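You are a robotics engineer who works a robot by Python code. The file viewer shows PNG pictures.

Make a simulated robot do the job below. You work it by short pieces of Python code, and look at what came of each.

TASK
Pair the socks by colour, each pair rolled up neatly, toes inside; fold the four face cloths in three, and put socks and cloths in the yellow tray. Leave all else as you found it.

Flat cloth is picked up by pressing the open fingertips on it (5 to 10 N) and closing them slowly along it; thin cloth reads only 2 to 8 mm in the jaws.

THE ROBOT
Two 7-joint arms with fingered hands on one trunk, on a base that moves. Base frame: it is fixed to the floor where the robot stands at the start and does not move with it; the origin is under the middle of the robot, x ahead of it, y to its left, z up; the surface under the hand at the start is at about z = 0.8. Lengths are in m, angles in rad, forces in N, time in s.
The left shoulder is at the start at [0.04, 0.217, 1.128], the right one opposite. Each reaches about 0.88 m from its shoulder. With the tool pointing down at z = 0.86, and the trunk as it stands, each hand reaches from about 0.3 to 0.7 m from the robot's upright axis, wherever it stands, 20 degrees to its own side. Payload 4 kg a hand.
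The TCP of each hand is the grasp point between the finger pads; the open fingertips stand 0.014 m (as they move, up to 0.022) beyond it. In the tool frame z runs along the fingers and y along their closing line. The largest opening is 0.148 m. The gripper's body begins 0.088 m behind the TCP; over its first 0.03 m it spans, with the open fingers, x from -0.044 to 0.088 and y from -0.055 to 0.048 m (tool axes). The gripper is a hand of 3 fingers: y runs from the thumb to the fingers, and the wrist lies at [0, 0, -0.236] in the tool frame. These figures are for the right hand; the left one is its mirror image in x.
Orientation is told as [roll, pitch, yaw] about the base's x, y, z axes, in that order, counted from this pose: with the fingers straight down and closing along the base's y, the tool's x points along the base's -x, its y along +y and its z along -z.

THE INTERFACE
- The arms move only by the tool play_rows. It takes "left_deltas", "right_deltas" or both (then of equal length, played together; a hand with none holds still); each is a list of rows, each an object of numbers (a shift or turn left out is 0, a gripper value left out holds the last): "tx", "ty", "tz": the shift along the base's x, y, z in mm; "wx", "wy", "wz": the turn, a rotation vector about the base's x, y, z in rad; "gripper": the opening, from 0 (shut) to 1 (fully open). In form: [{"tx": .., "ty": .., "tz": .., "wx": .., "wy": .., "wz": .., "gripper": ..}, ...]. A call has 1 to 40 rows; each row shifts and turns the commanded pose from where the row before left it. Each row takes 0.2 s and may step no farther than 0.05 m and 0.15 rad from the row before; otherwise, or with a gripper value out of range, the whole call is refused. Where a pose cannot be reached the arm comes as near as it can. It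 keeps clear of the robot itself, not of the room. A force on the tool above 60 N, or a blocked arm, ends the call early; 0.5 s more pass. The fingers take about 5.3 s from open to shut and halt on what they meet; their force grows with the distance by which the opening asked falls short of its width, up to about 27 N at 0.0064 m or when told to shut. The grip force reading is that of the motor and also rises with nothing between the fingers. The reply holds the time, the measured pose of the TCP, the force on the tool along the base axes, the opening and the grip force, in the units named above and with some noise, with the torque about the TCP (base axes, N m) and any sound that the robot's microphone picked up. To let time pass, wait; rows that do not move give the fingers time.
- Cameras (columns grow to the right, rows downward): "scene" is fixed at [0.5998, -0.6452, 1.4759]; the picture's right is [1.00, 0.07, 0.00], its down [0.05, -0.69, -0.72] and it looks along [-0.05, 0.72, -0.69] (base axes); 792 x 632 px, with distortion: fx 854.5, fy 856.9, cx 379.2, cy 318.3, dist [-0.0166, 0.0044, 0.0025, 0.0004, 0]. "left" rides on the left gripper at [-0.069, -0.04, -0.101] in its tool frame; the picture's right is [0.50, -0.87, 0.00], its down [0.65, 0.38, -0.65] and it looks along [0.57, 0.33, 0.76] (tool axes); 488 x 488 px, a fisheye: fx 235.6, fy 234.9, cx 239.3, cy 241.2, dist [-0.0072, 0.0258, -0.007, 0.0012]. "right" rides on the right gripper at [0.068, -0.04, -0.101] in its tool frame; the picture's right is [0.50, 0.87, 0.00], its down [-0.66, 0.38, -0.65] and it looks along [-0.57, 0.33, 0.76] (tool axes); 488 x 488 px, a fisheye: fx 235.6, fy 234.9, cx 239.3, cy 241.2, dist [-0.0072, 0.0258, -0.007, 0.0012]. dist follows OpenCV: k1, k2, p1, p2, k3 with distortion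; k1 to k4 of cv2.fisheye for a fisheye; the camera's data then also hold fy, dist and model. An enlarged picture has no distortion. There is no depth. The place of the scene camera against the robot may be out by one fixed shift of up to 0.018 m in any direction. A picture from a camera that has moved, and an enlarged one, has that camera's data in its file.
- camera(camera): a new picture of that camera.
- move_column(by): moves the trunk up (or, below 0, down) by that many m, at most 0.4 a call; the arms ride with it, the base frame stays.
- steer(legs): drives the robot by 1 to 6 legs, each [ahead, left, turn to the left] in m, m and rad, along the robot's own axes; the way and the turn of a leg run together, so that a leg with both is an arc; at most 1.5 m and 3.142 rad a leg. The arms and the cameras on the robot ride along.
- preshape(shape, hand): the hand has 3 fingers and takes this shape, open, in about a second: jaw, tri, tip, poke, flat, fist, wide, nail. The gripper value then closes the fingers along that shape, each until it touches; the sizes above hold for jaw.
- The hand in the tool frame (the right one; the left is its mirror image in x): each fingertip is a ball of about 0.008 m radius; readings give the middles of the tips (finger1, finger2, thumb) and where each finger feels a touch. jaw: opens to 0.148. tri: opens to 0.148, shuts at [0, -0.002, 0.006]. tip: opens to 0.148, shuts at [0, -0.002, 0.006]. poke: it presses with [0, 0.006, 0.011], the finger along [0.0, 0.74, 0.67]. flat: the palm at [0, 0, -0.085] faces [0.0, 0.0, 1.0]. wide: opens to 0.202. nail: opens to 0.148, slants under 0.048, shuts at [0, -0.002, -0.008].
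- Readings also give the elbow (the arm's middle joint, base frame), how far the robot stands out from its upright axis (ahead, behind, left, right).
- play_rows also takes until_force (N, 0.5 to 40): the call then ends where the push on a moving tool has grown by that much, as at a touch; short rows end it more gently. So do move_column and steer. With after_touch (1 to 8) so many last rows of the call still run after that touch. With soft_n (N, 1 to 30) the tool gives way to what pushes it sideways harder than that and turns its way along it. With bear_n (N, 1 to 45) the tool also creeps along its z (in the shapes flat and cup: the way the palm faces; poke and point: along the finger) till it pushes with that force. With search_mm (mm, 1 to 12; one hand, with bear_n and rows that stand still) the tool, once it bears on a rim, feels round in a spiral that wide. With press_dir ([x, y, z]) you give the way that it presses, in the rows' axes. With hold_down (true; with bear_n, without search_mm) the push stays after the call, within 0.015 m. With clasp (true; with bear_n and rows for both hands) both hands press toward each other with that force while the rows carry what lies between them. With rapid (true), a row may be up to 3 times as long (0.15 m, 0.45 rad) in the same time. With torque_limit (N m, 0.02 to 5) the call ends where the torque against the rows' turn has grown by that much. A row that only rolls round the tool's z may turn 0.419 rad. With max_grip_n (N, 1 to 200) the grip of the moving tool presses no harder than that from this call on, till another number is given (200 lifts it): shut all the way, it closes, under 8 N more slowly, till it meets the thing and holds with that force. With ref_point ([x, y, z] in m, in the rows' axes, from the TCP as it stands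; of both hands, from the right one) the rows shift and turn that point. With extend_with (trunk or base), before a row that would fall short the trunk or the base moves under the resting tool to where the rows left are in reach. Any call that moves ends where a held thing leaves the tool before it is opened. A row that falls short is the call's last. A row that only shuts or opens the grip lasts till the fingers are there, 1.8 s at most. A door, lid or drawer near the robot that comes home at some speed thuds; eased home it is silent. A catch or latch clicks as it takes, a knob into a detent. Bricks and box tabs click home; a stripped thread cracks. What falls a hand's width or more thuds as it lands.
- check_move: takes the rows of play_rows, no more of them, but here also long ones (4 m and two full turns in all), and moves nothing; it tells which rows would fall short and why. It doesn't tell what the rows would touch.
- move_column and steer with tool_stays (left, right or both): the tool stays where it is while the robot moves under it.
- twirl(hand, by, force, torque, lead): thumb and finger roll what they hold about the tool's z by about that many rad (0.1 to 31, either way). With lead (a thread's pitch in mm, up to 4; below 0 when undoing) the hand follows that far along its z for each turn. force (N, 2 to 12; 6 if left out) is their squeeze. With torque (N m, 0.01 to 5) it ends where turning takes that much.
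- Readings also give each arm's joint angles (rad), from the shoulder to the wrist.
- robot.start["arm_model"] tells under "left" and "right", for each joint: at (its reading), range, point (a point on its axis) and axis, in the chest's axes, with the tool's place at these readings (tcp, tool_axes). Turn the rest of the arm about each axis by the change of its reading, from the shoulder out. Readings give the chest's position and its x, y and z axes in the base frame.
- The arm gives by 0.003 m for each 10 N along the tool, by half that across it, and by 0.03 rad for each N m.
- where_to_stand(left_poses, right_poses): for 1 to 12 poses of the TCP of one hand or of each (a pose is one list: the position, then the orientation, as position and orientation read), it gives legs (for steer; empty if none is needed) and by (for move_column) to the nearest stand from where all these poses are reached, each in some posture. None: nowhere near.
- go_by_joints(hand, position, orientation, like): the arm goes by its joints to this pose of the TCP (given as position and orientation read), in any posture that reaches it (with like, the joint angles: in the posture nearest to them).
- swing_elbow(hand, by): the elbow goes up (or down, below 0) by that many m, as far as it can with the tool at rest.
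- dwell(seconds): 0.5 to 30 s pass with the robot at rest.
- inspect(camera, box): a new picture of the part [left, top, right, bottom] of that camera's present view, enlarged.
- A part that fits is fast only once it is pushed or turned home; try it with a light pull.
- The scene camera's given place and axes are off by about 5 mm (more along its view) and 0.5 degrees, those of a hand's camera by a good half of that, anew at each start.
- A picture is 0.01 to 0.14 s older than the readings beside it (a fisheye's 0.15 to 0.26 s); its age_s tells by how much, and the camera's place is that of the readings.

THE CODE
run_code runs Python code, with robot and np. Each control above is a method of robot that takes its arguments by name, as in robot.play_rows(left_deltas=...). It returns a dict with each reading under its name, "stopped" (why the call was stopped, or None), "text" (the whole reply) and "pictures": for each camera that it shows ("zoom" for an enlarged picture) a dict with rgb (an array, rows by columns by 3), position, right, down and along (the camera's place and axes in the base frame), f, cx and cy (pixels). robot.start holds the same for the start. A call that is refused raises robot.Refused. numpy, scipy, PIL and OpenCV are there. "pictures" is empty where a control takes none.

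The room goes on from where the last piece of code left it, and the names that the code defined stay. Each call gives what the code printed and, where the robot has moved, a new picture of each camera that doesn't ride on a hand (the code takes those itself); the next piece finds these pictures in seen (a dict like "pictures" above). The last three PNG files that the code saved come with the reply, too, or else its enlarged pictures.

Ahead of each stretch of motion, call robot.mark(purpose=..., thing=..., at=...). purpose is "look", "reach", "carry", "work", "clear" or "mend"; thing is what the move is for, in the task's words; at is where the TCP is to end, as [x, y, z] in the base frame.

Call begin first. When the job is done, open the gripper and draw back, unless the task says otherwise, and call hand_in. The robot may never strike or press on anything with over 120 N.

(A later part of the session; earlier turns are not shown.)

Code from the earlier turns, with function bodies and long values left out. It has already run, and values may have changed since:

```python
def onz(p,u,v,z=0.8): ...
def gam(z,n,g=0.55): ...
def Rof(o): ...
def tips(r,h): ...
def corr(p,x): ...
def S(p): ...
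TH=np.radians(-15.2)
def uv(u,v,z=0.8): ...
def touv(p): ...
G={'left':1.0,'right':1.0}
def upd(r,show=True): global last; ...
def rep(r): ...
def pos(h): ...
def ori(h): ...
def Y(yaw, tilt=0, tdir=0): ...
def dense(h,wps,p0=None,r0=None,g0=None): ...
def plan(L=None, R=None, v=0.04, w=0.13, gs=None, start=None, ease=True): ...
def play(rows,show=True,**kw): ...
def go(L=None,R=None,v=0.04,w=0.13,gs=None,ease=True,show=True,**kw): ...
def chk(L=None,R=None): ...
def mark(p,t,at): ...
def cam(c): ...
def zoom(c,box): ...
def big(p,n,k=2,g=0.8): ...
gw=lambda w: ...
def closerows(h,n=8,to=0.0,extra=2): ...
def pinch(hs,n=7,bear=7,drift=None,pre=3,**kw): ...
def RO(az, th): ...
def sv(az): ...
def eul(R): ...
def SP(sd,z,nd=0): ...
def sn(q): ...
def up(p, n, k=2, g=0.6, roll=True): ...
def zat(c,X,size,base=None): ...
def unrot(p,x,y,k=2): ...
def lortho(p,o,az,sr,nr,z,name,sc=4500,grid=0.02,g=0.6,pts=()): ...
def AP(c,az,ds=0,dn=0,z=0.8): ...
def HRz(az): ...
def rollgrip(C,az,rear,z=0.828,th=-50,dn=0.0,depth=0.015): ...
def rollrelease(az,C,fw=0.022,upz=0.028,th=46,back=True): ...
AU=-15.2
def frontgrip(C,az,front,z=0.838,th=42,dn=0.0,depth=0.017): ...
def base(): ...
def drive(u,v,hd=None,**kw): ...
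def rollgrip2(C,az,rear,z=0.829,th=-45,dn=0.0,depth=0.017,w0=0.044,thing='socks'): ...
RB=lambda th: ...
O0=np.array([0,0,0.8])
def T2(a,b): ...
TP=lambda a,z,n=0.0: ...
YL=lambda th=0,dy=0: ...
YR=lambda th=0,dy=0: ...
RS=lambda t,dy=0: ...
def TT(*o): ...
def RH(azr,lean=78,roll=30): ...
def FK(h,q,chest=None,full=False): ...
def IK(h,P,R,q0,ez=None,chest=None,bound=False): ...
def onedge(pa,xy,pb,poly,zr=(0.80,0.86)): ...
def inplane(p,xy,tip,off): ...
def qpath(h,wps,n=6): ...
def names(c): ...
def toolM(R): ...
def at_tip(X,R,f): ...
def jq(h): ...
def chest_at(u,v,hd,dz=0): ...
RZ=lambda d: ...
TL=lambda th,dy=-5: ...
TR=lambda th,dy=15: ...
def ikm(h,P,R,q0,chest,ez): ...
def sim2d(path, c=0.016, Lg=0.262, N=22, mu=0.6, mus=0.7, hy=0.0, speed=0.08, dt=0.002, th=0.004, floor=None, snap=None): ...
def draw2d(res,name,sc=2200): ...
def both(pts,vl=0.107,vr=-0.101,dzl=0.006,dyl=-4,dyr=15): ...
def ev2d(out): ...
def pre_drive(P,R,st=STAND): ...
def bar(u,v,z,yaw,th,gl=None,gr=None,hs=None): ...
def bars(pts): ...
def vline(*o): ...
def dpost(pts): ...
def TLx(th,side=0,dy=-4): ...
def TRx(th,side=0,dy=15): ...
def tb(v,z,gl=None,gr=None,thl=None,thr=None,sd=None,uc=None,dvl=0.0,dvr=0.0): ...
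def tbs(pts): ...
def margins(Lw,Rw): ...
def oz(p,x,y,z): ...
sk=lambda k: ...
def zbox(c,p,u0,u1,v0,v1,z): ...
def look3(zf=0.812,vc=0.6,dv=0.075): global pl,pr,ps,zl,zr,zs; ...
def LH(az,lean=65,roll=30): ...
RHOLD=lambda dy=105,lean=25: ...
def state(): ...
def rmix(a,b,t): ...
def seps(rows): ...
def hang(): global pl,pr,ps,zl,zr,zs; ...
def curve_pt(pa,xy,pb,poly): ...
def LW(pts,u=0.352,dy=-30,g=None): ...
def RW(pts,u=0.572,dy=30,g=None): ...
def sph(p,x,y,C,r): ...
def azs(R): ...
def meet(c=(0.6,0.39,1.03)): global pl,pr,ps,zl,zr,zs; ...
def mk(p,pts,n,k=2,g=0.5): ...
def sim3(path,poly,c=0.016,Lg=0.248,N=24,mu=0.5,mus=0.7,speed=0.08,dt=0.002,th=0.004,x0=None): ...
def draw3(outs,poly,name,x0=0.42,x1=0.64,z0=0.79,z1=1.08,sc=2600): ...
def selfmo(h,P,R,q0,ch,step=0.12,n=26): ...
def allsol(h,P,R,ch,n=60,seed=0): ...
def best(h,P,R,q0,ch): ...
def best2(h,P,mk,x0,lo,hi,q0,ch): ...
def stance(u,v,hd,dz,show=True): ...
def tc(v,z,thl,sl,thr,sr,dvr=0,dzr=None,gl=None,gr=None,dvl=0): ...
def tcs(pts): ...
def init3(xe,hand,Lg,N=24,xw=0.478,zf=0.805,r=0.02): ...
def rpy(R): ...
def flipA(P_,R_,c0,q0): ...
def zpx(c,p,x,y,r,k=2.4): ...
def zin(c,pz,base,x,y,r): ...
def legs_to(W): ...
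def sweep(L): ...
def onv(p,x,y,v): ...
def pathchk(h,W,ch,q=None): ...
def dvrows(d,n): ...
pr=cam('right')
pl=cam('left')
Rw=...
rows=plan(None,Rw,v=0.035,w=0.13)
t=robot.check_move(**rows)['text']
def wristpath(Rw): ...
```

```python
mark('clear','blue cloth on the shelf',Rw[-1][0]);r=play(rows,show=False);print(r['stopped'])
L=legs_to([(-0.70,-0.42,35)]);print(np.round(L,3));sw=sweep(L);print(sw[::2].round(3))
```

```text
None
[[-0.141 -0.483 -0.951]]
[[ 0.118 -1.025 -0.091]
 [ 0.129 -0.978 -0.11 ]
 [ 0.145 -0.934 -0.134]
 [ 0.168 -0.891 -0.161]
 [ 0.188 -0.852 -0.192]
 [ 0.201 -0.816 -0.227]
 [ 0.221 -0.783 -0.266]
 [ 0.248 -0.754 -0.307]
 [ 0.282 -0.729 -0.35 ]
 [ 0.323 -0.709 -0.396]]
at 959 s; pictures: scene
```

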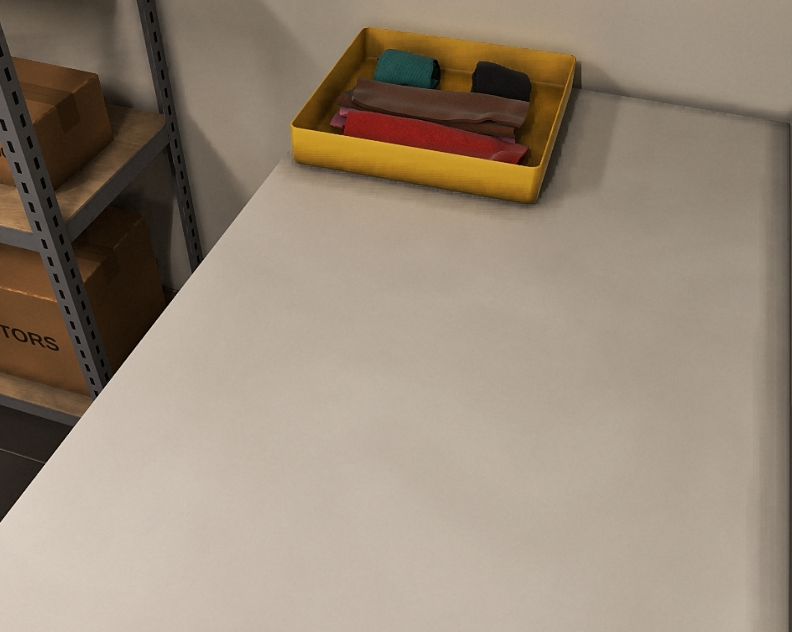

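```python
L=legs_to([(-0.66,-0.45,20)]);print(sweep(L)[:,0].min())
mark('reach','fourth face cloth',uv(-0.22,-0.5,1.12))
r=upd(robot.steer(legs=L),False);print(r['stopped'],'base',touv([*base()[:2],0]),np.degrees(base()[2]-TH))
r=upd(robot.move_column(by=0.25),False);print(r['stopped']);state()
pl=cam('left');pr=cam('right');up(pl,'a.png',k=2.4);up(pr,'b.png',k=2.4)
z=zat('right',uv(0.38,-1.05,0.82),0.4,pr);up(z,'c.png',k=2)
```

```text
0.11659999999999998
None base [-0.6569 -0.4451  0.    ] 21.387944187412888
None
L [-0.357 -0.162  1.119] R [-0.208 -0.486  1.119] post 0.38 [ 2.3   0.62 -1.78  2.3  -1.85  1.81  2.17] [ 1.81  0.8  -1.2   2.22 -2.24  2.37  1.87]
at 966 s; pictures: scene, a.png, b.png, c.png
```

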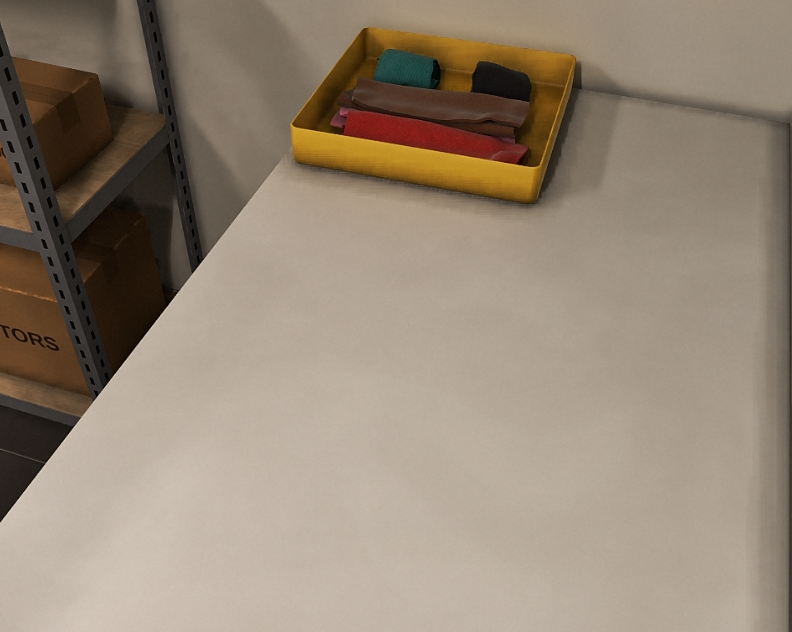

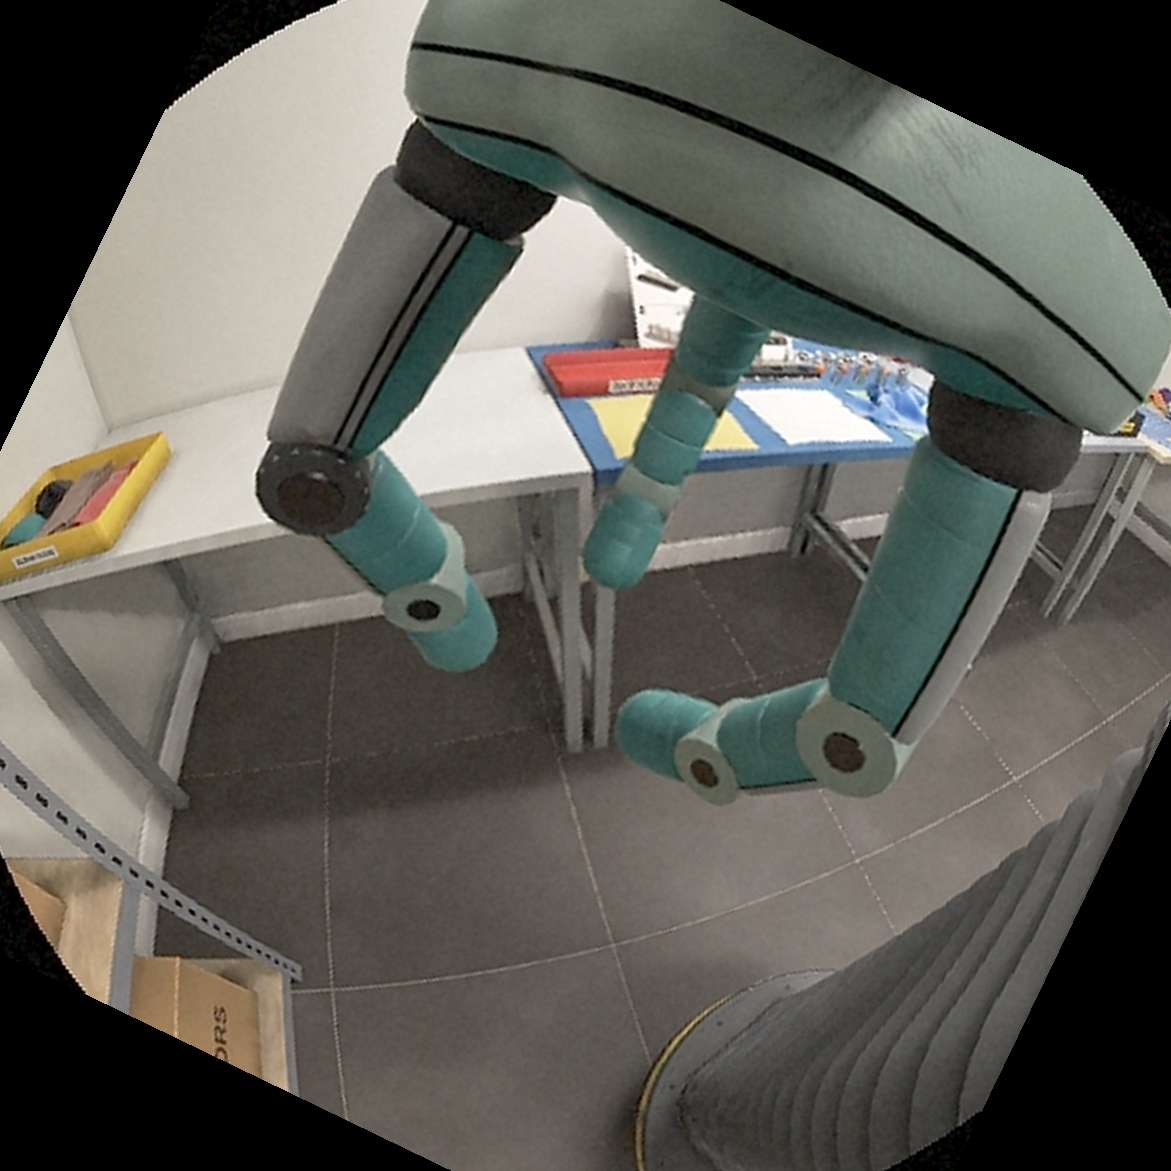

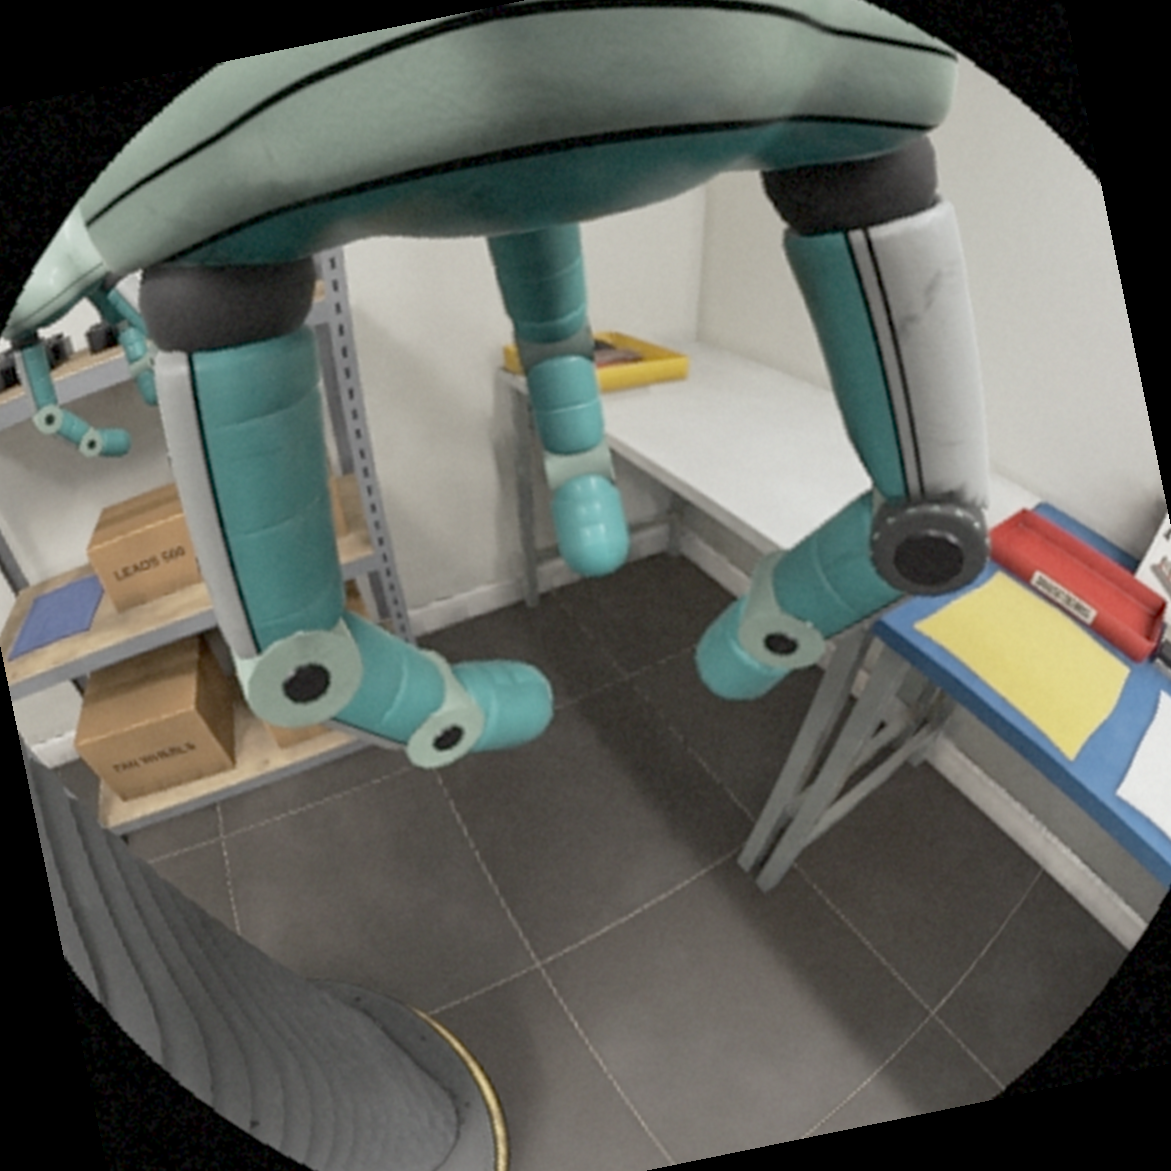

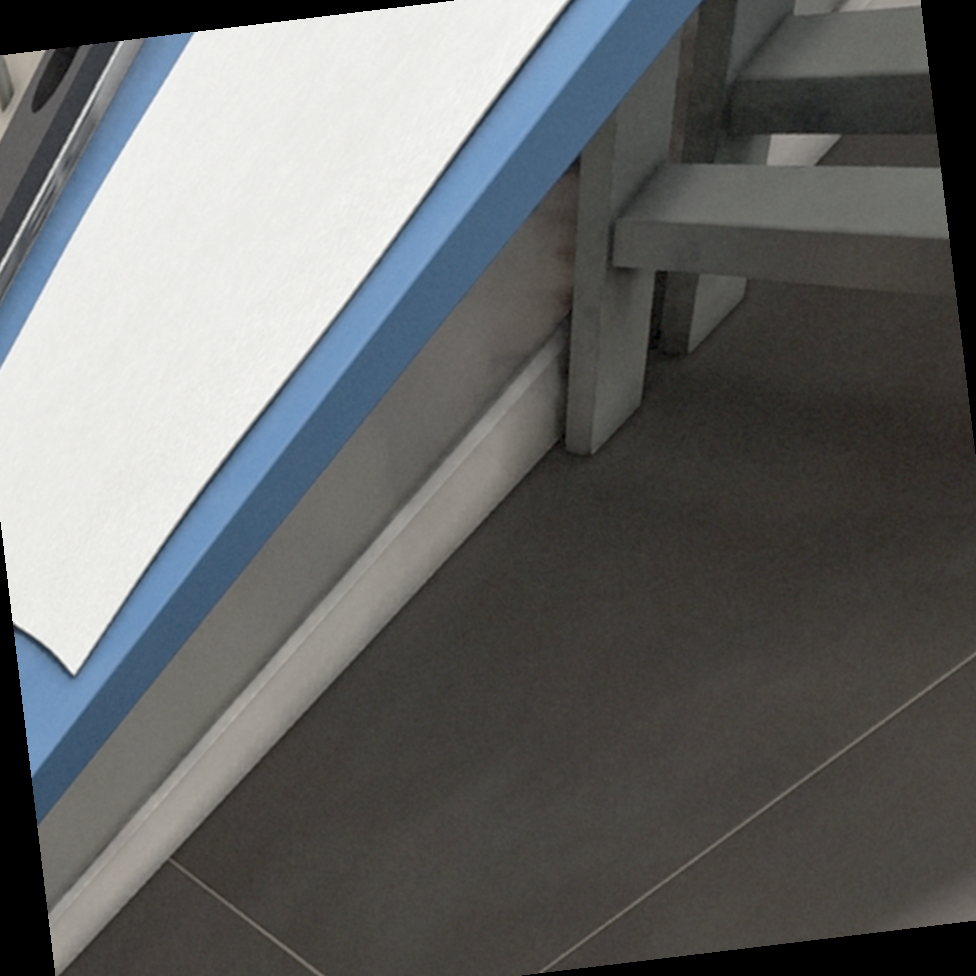

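```python
z=zpx('left',pl,885,405,30);up(z,'a.png',k=2.4,g=0.8)
z2=zpx('left',pl,1140,420,25);up(z2,'b.png',k=2.4,g=0.8)
```

```text
at 966 s; pictures: a.png, b.png
```

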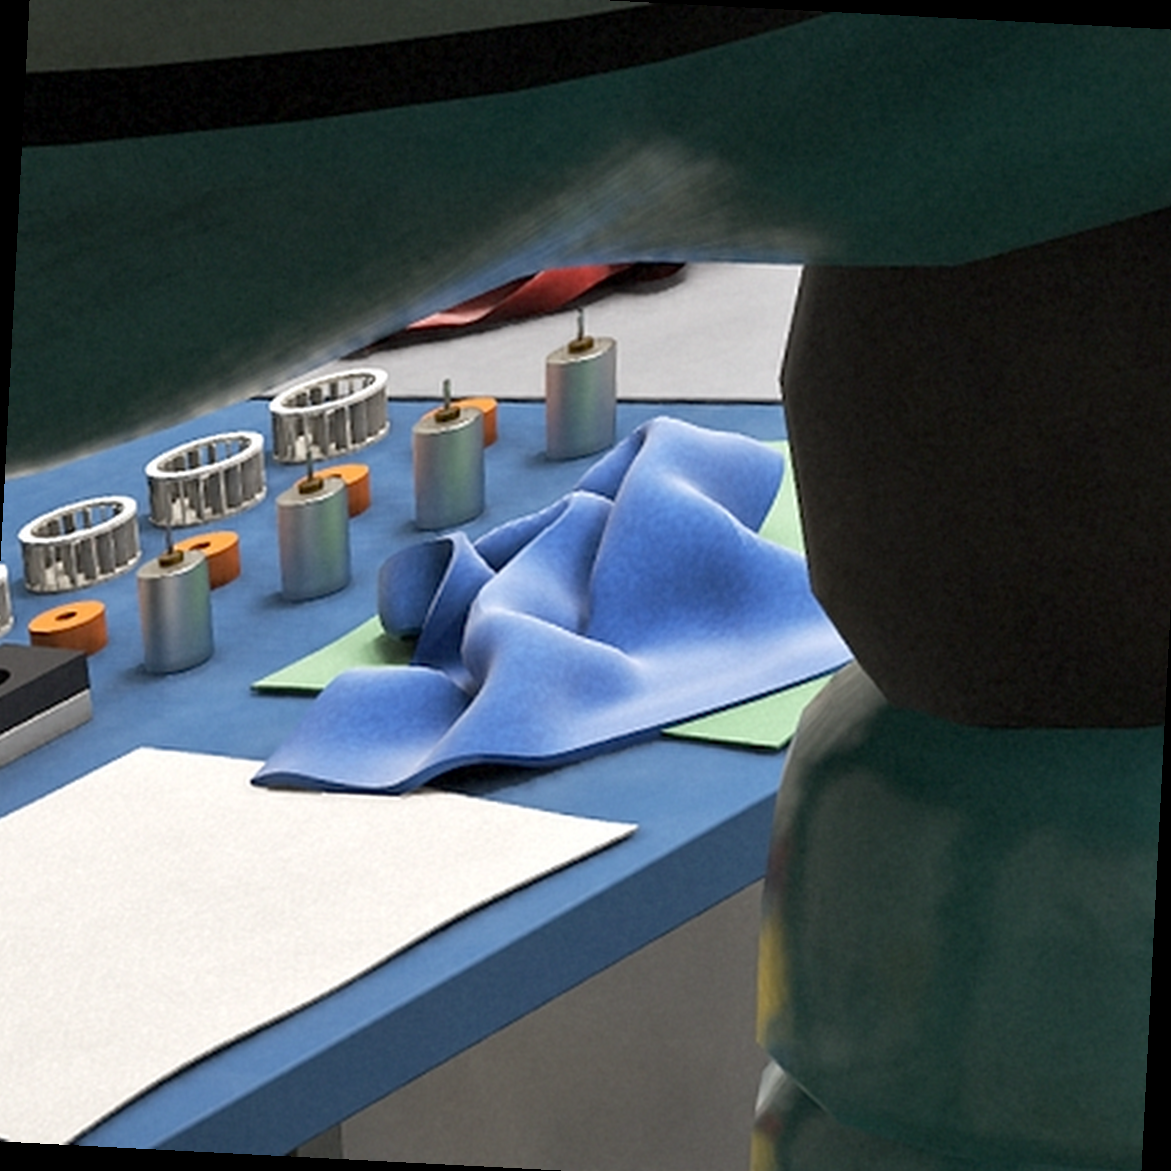

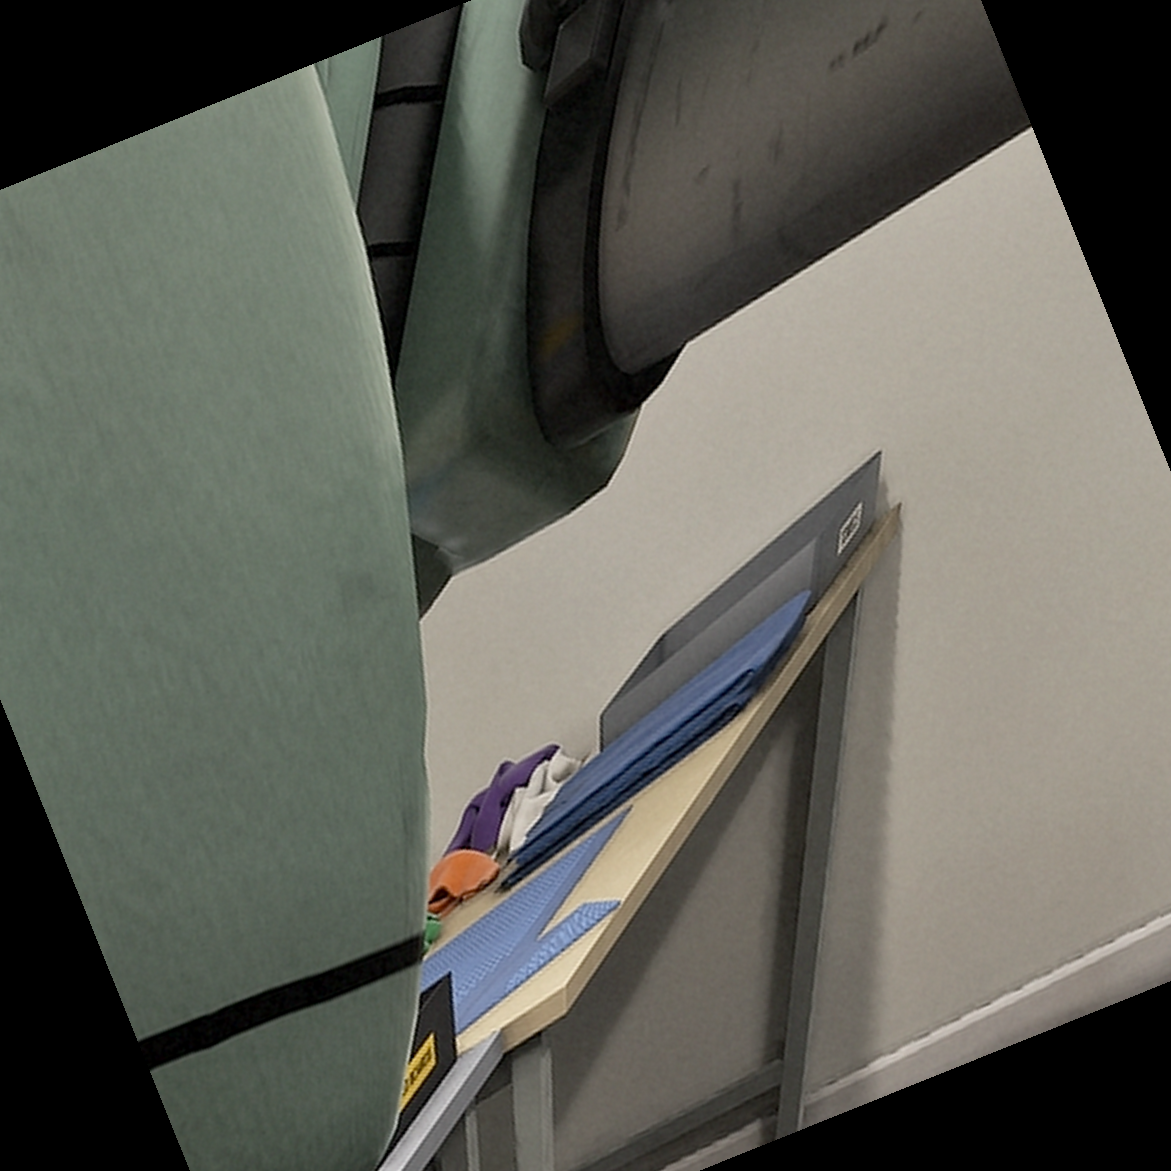

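```python
mark('reach','light-blue face cloth',uv(0.32,-1.03,1.12))
r=drive(-0.13,-0.97,19);state()
pl=cam('left');pr=cam('right');up(pl,'c.png',k=2)
zr=zat('right',uv(0.40,-1.07,0.82),0.36,pr);zl=zat('left',uv(0.40,-1.07,0.82),0.36,pl)
up(zr,'a.png',g=0.8,k=2.4);up(zl,'b.png',g=0.8,k=2.4)
```

```text
t=970.2 stop=None
 l p=[-0.0061, -0.7202, 1.1195] o=[-0.24, 0.23, 2.74] F=[-0.2, -0.6, -0.4] w=0.0384 gf=0.1
 r p=[0.0351, -1.0746, 1.1205] o=[-0.07, -0.24, 0.33] F=[1.2, -2.3, -0.5] w=0.0386 gf=0.1 | stops so far: 1
base [-0.1335 -0.9657  0.    ] 18.064788975654114 [0.45, 0.28, 0.47, 0.53]
L [ 0.183 -0.697  1.12 ] R [ 0.316 -1.028  1.12 ] post 0.912 [ 2.31  0.62 -1.78  2.3  -1.85  1.81  2.17] [ 1.81  0.8  -1.2   2.22 -2.24  2.37  1.86]
at 970 s; pictures: scene, c.png, a.png, b.png
```

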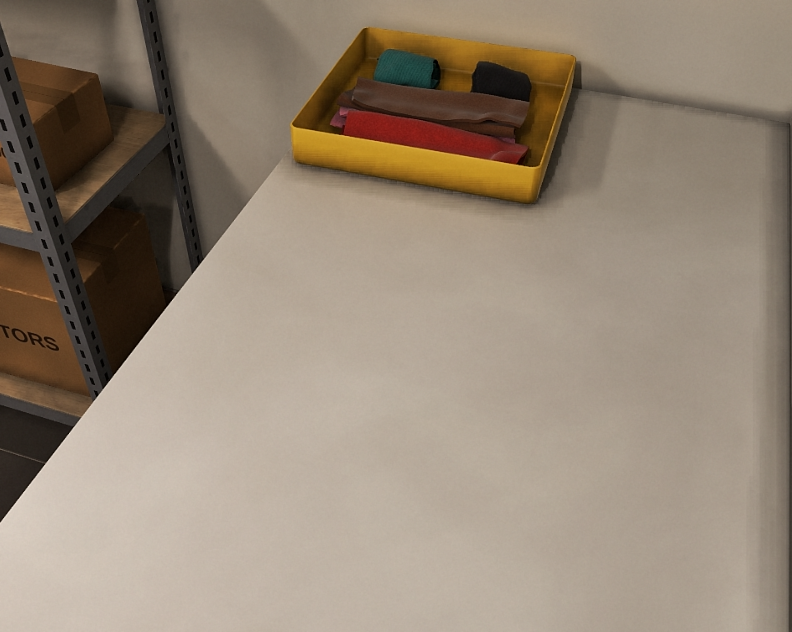

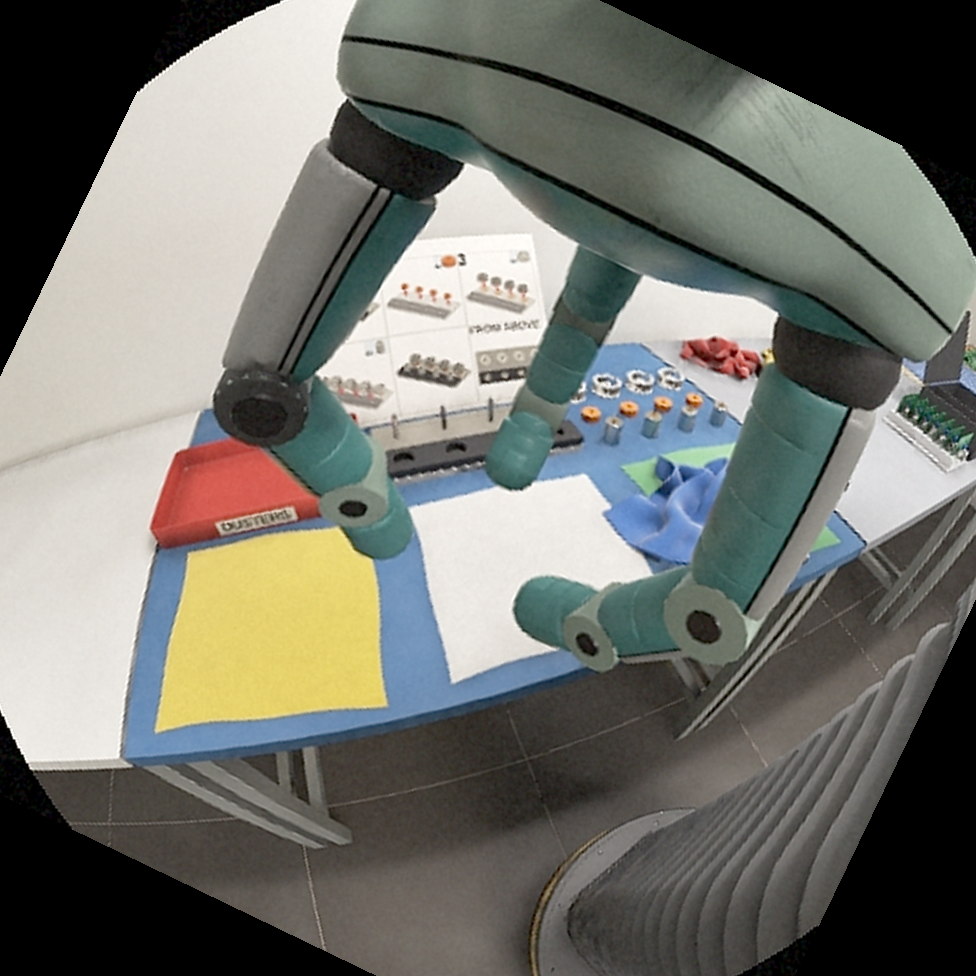

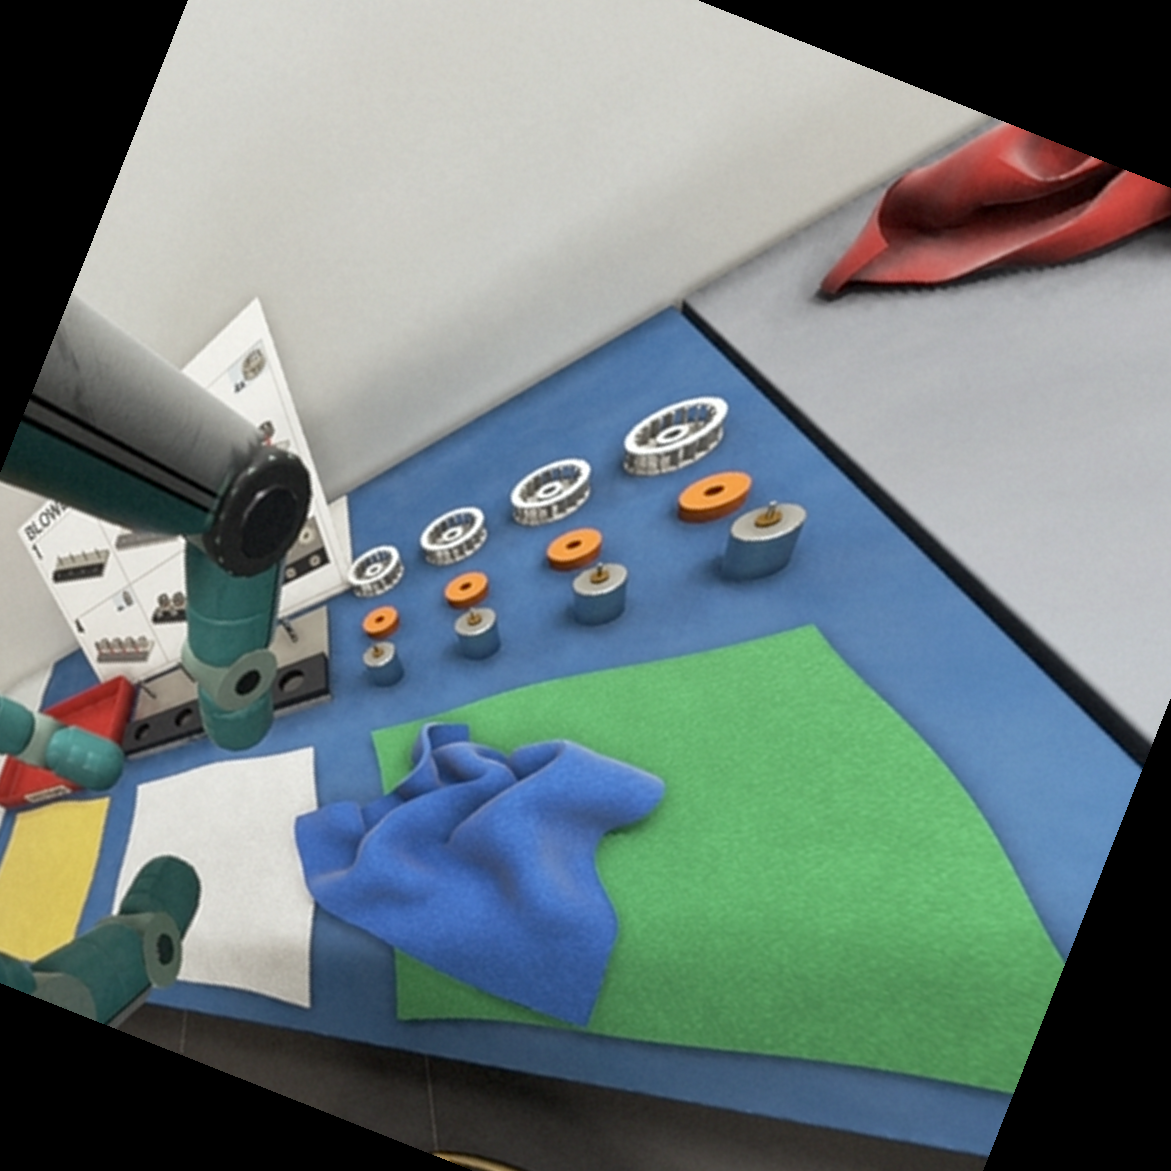

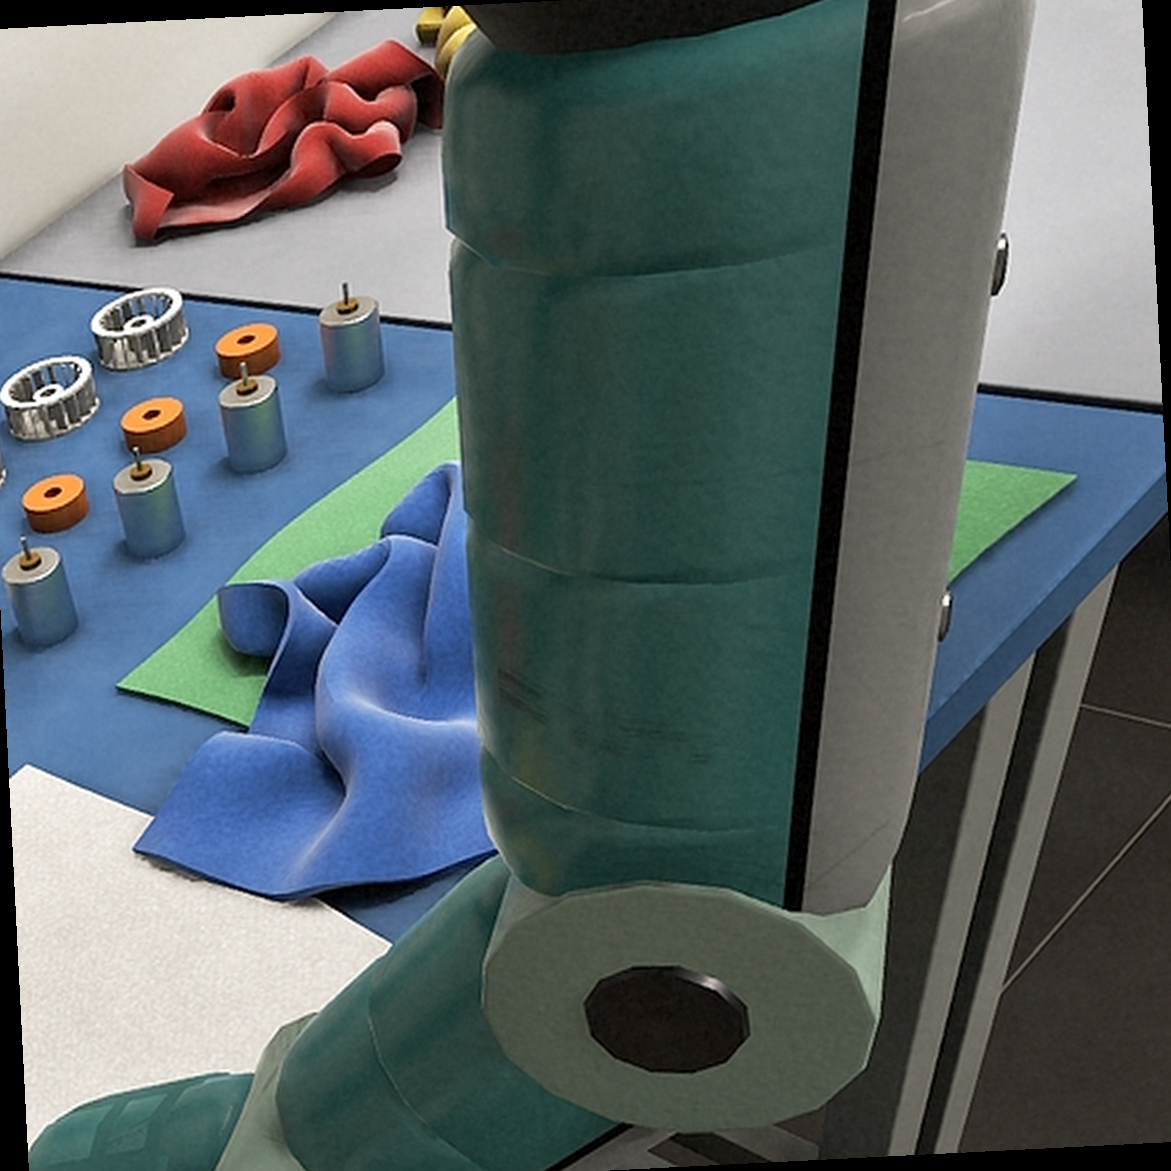

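```python
k=1/1.2
Pc=TT((zl,134*k,849*k),(zr,296*k,817*k))
gc=TT((zl,118*k,686*k),(zr,373*k,731*k))
wc=TT((zl,25*k,766*k),(zr,313*k,748*k))
kn=TT((zl,280*k,895*k),(zr,314*k,900*k))
zt=gc[2]
Qc=onz(zr,*unrot(zr,588*k,1024*k),zt+0.003);print(touv(Qc),np.linalg.norm(Qc-Pc))
lortho(zr,O0,AU,(0.24,0.62),(-1.22,-0.86),zt+0.003,'a.png',sc=2800,grid=0.02,g=0.8)
z=zat('right',Qc+uv(0.02,0.02,0)-uv(0,0,0),0.12,pr);up(z,'b.png',g=0.8)
z=zat('left',Pc+uv(-0.02,-0.03,0)-uv(0,0,0),0.14,pl);up(z,'c.png',g=0.8)
```

```text
[ 0.4573 -0.939   0.8006] [0.0001 0.0001] d 0.485
[ 0.5417 -1.0166  0.7963] [0.0005 0.0005] d 0.579
[ 0.5397 -0.9562  0.7963] [0.0006 0.0006] d 0.547
[ 0.3816 -0.9499  0.8001] [0.0102 0.0102] d 0.453
[ 0.2948 -1.1157  0.7993] 0.24015583321752343
at 970 s; pictures: a.png, b.png, c.png
```

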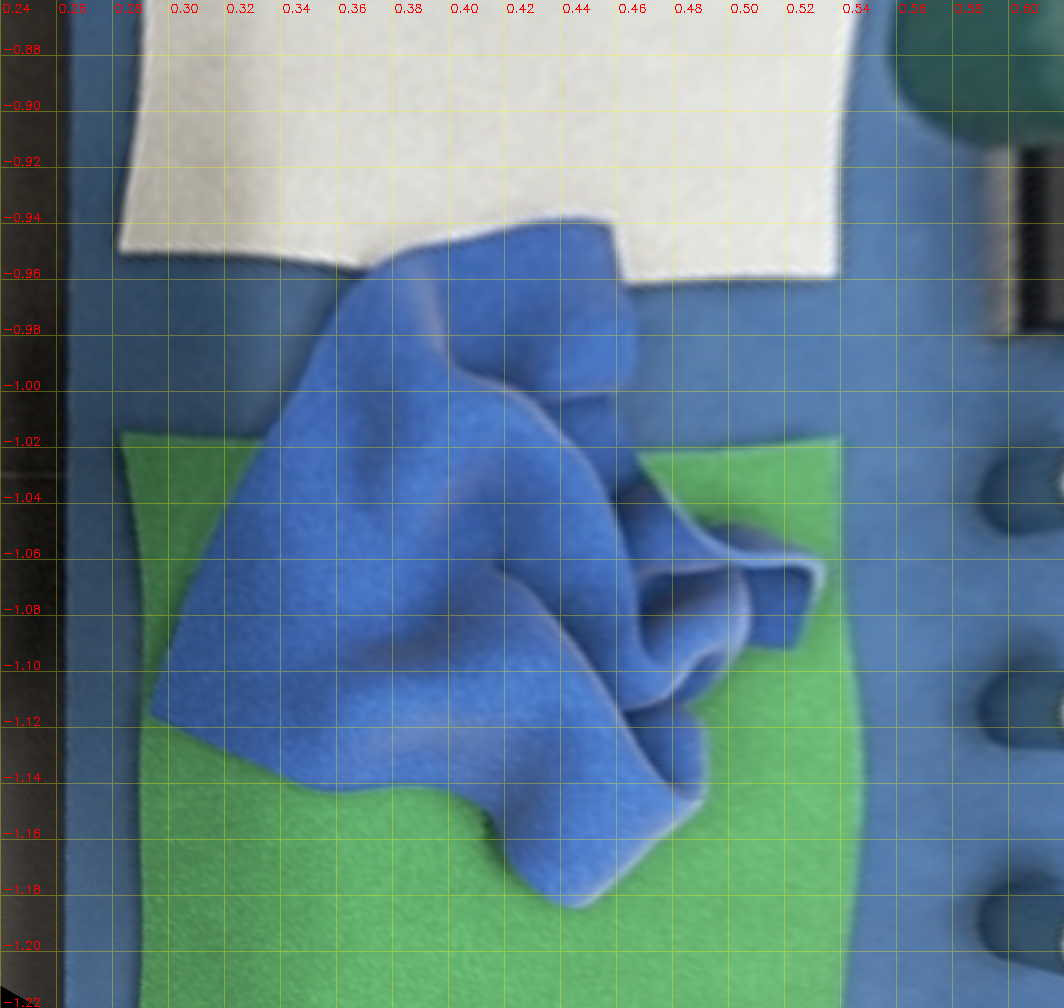

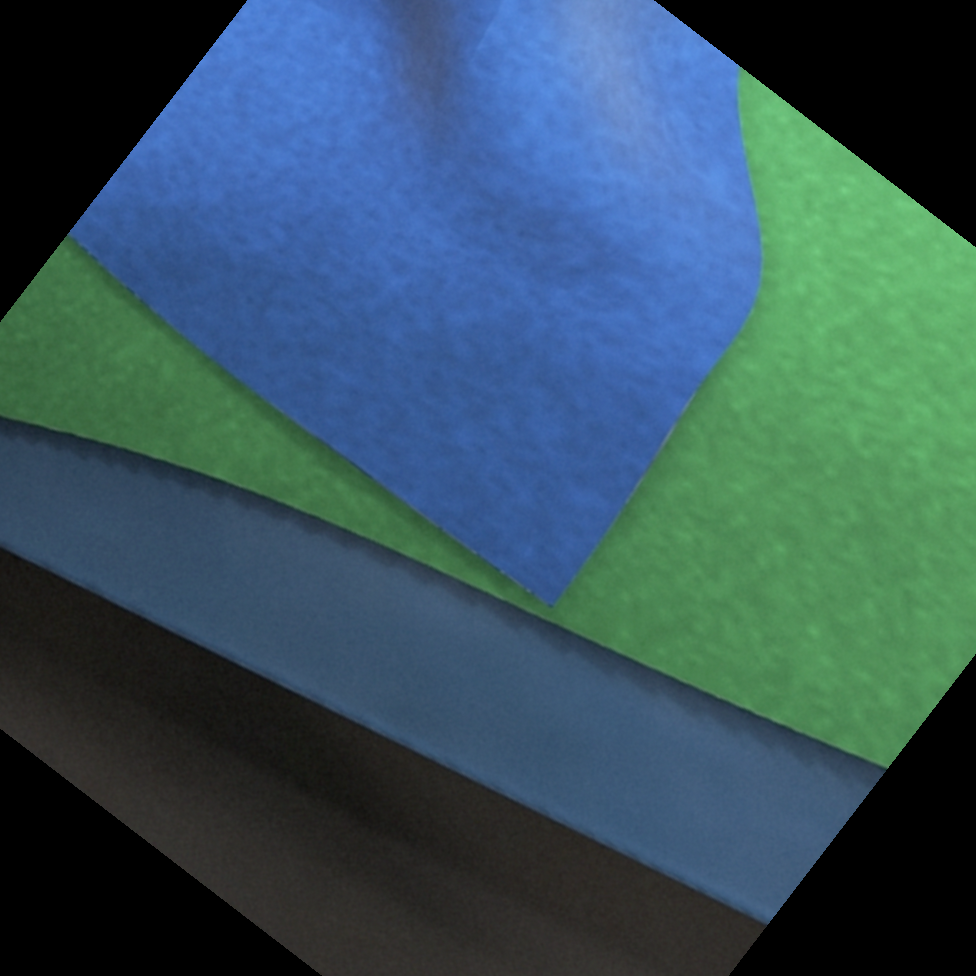

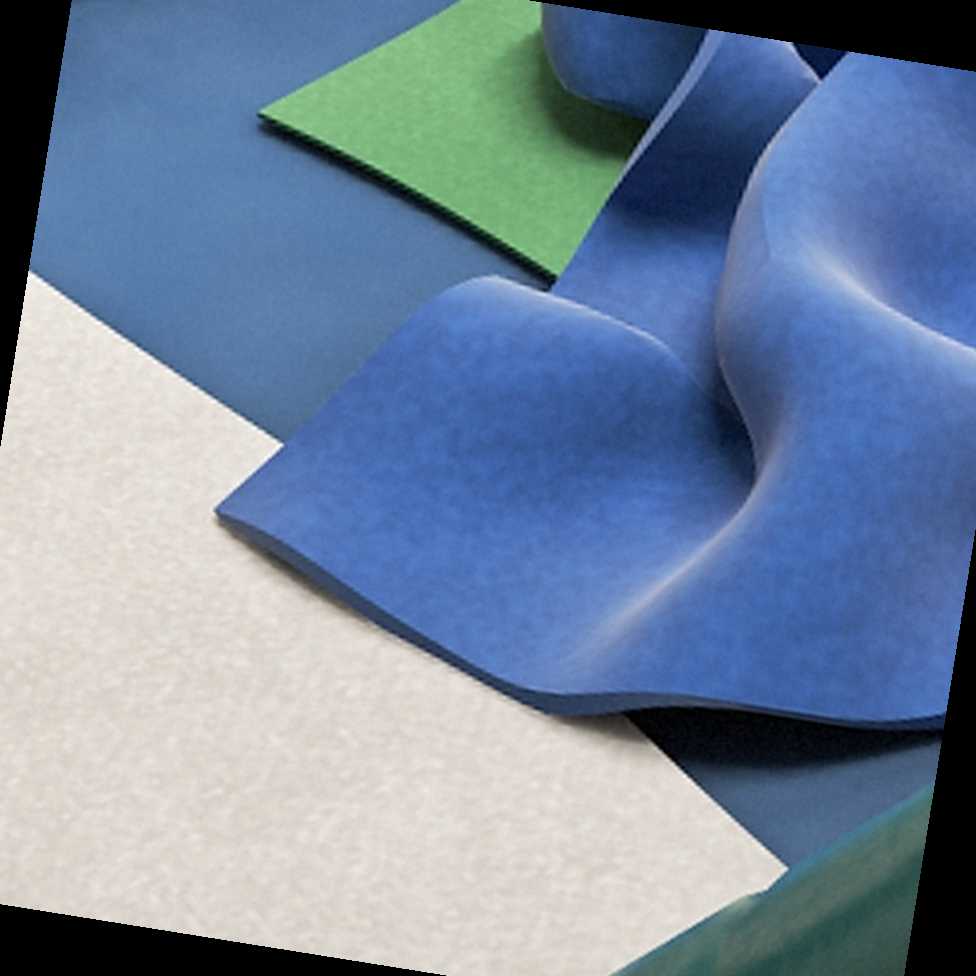

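```python
E1=TT((zl,220*k,590*k),(zr,424*k,724*k))
Rg=Y(44.8+60)
Rw=[(uv(0.43,-1.05,1.03),rmix(ori('right'),Rg,0.6),None),(uv(0.505,-1.06,0.915),Rg,gw(0.034))]
margins(None,Rw)
mark('reach','light-blue face cloth',Rw[-1][0])
r=go(None,Rw,v=0.035,w=0.13);state()
pr2=cam('right');pl2=cam('left')
X=uv(0.505,-1.07,0.82)
zr2=zat('right',X,0.13,pr2);up(zr2,'a.png',g=0.7);zl2=zat('left',X,0.13,pl2);up(zl2,'b.png',g=0.7);up(pr2,'c.png')
```

```text
[ 0.5169 -1.0629  0.8239] [0.0008 0.0008] d 0.577
   r j3:0.63 | j3:0.46
t=974.0 stop=None
 l p=[-0.0055, -0.7221, 1.1196] o=[-0.24, 0.22, 2.73] F=[-0.3, 0.9, -0.1] w=0.0384 gf=0.0
 r p=[0.2092, -1.1568, 0.9143] o=[0.0, -0.0, 1.82] F=[0.0, -1.2, -0.2] w=0.0346 gf=0.0 | right joints allow a turn about the tool's z of: [3.491, -2.967] ; stops so far: 1
L [ 0.184 -0.698  1.12 ] R [ 0.505 -1.062  0.914] post 0.914 [ 2.31  0.62 -1.78  2.3  -1.85  1.81  2.17] [ 1.58  0.72 -1.66  1.39 -2.12  1.8  -0.1 ]
at 974 s; pictures: scene, a.png, b.png, c.png
```

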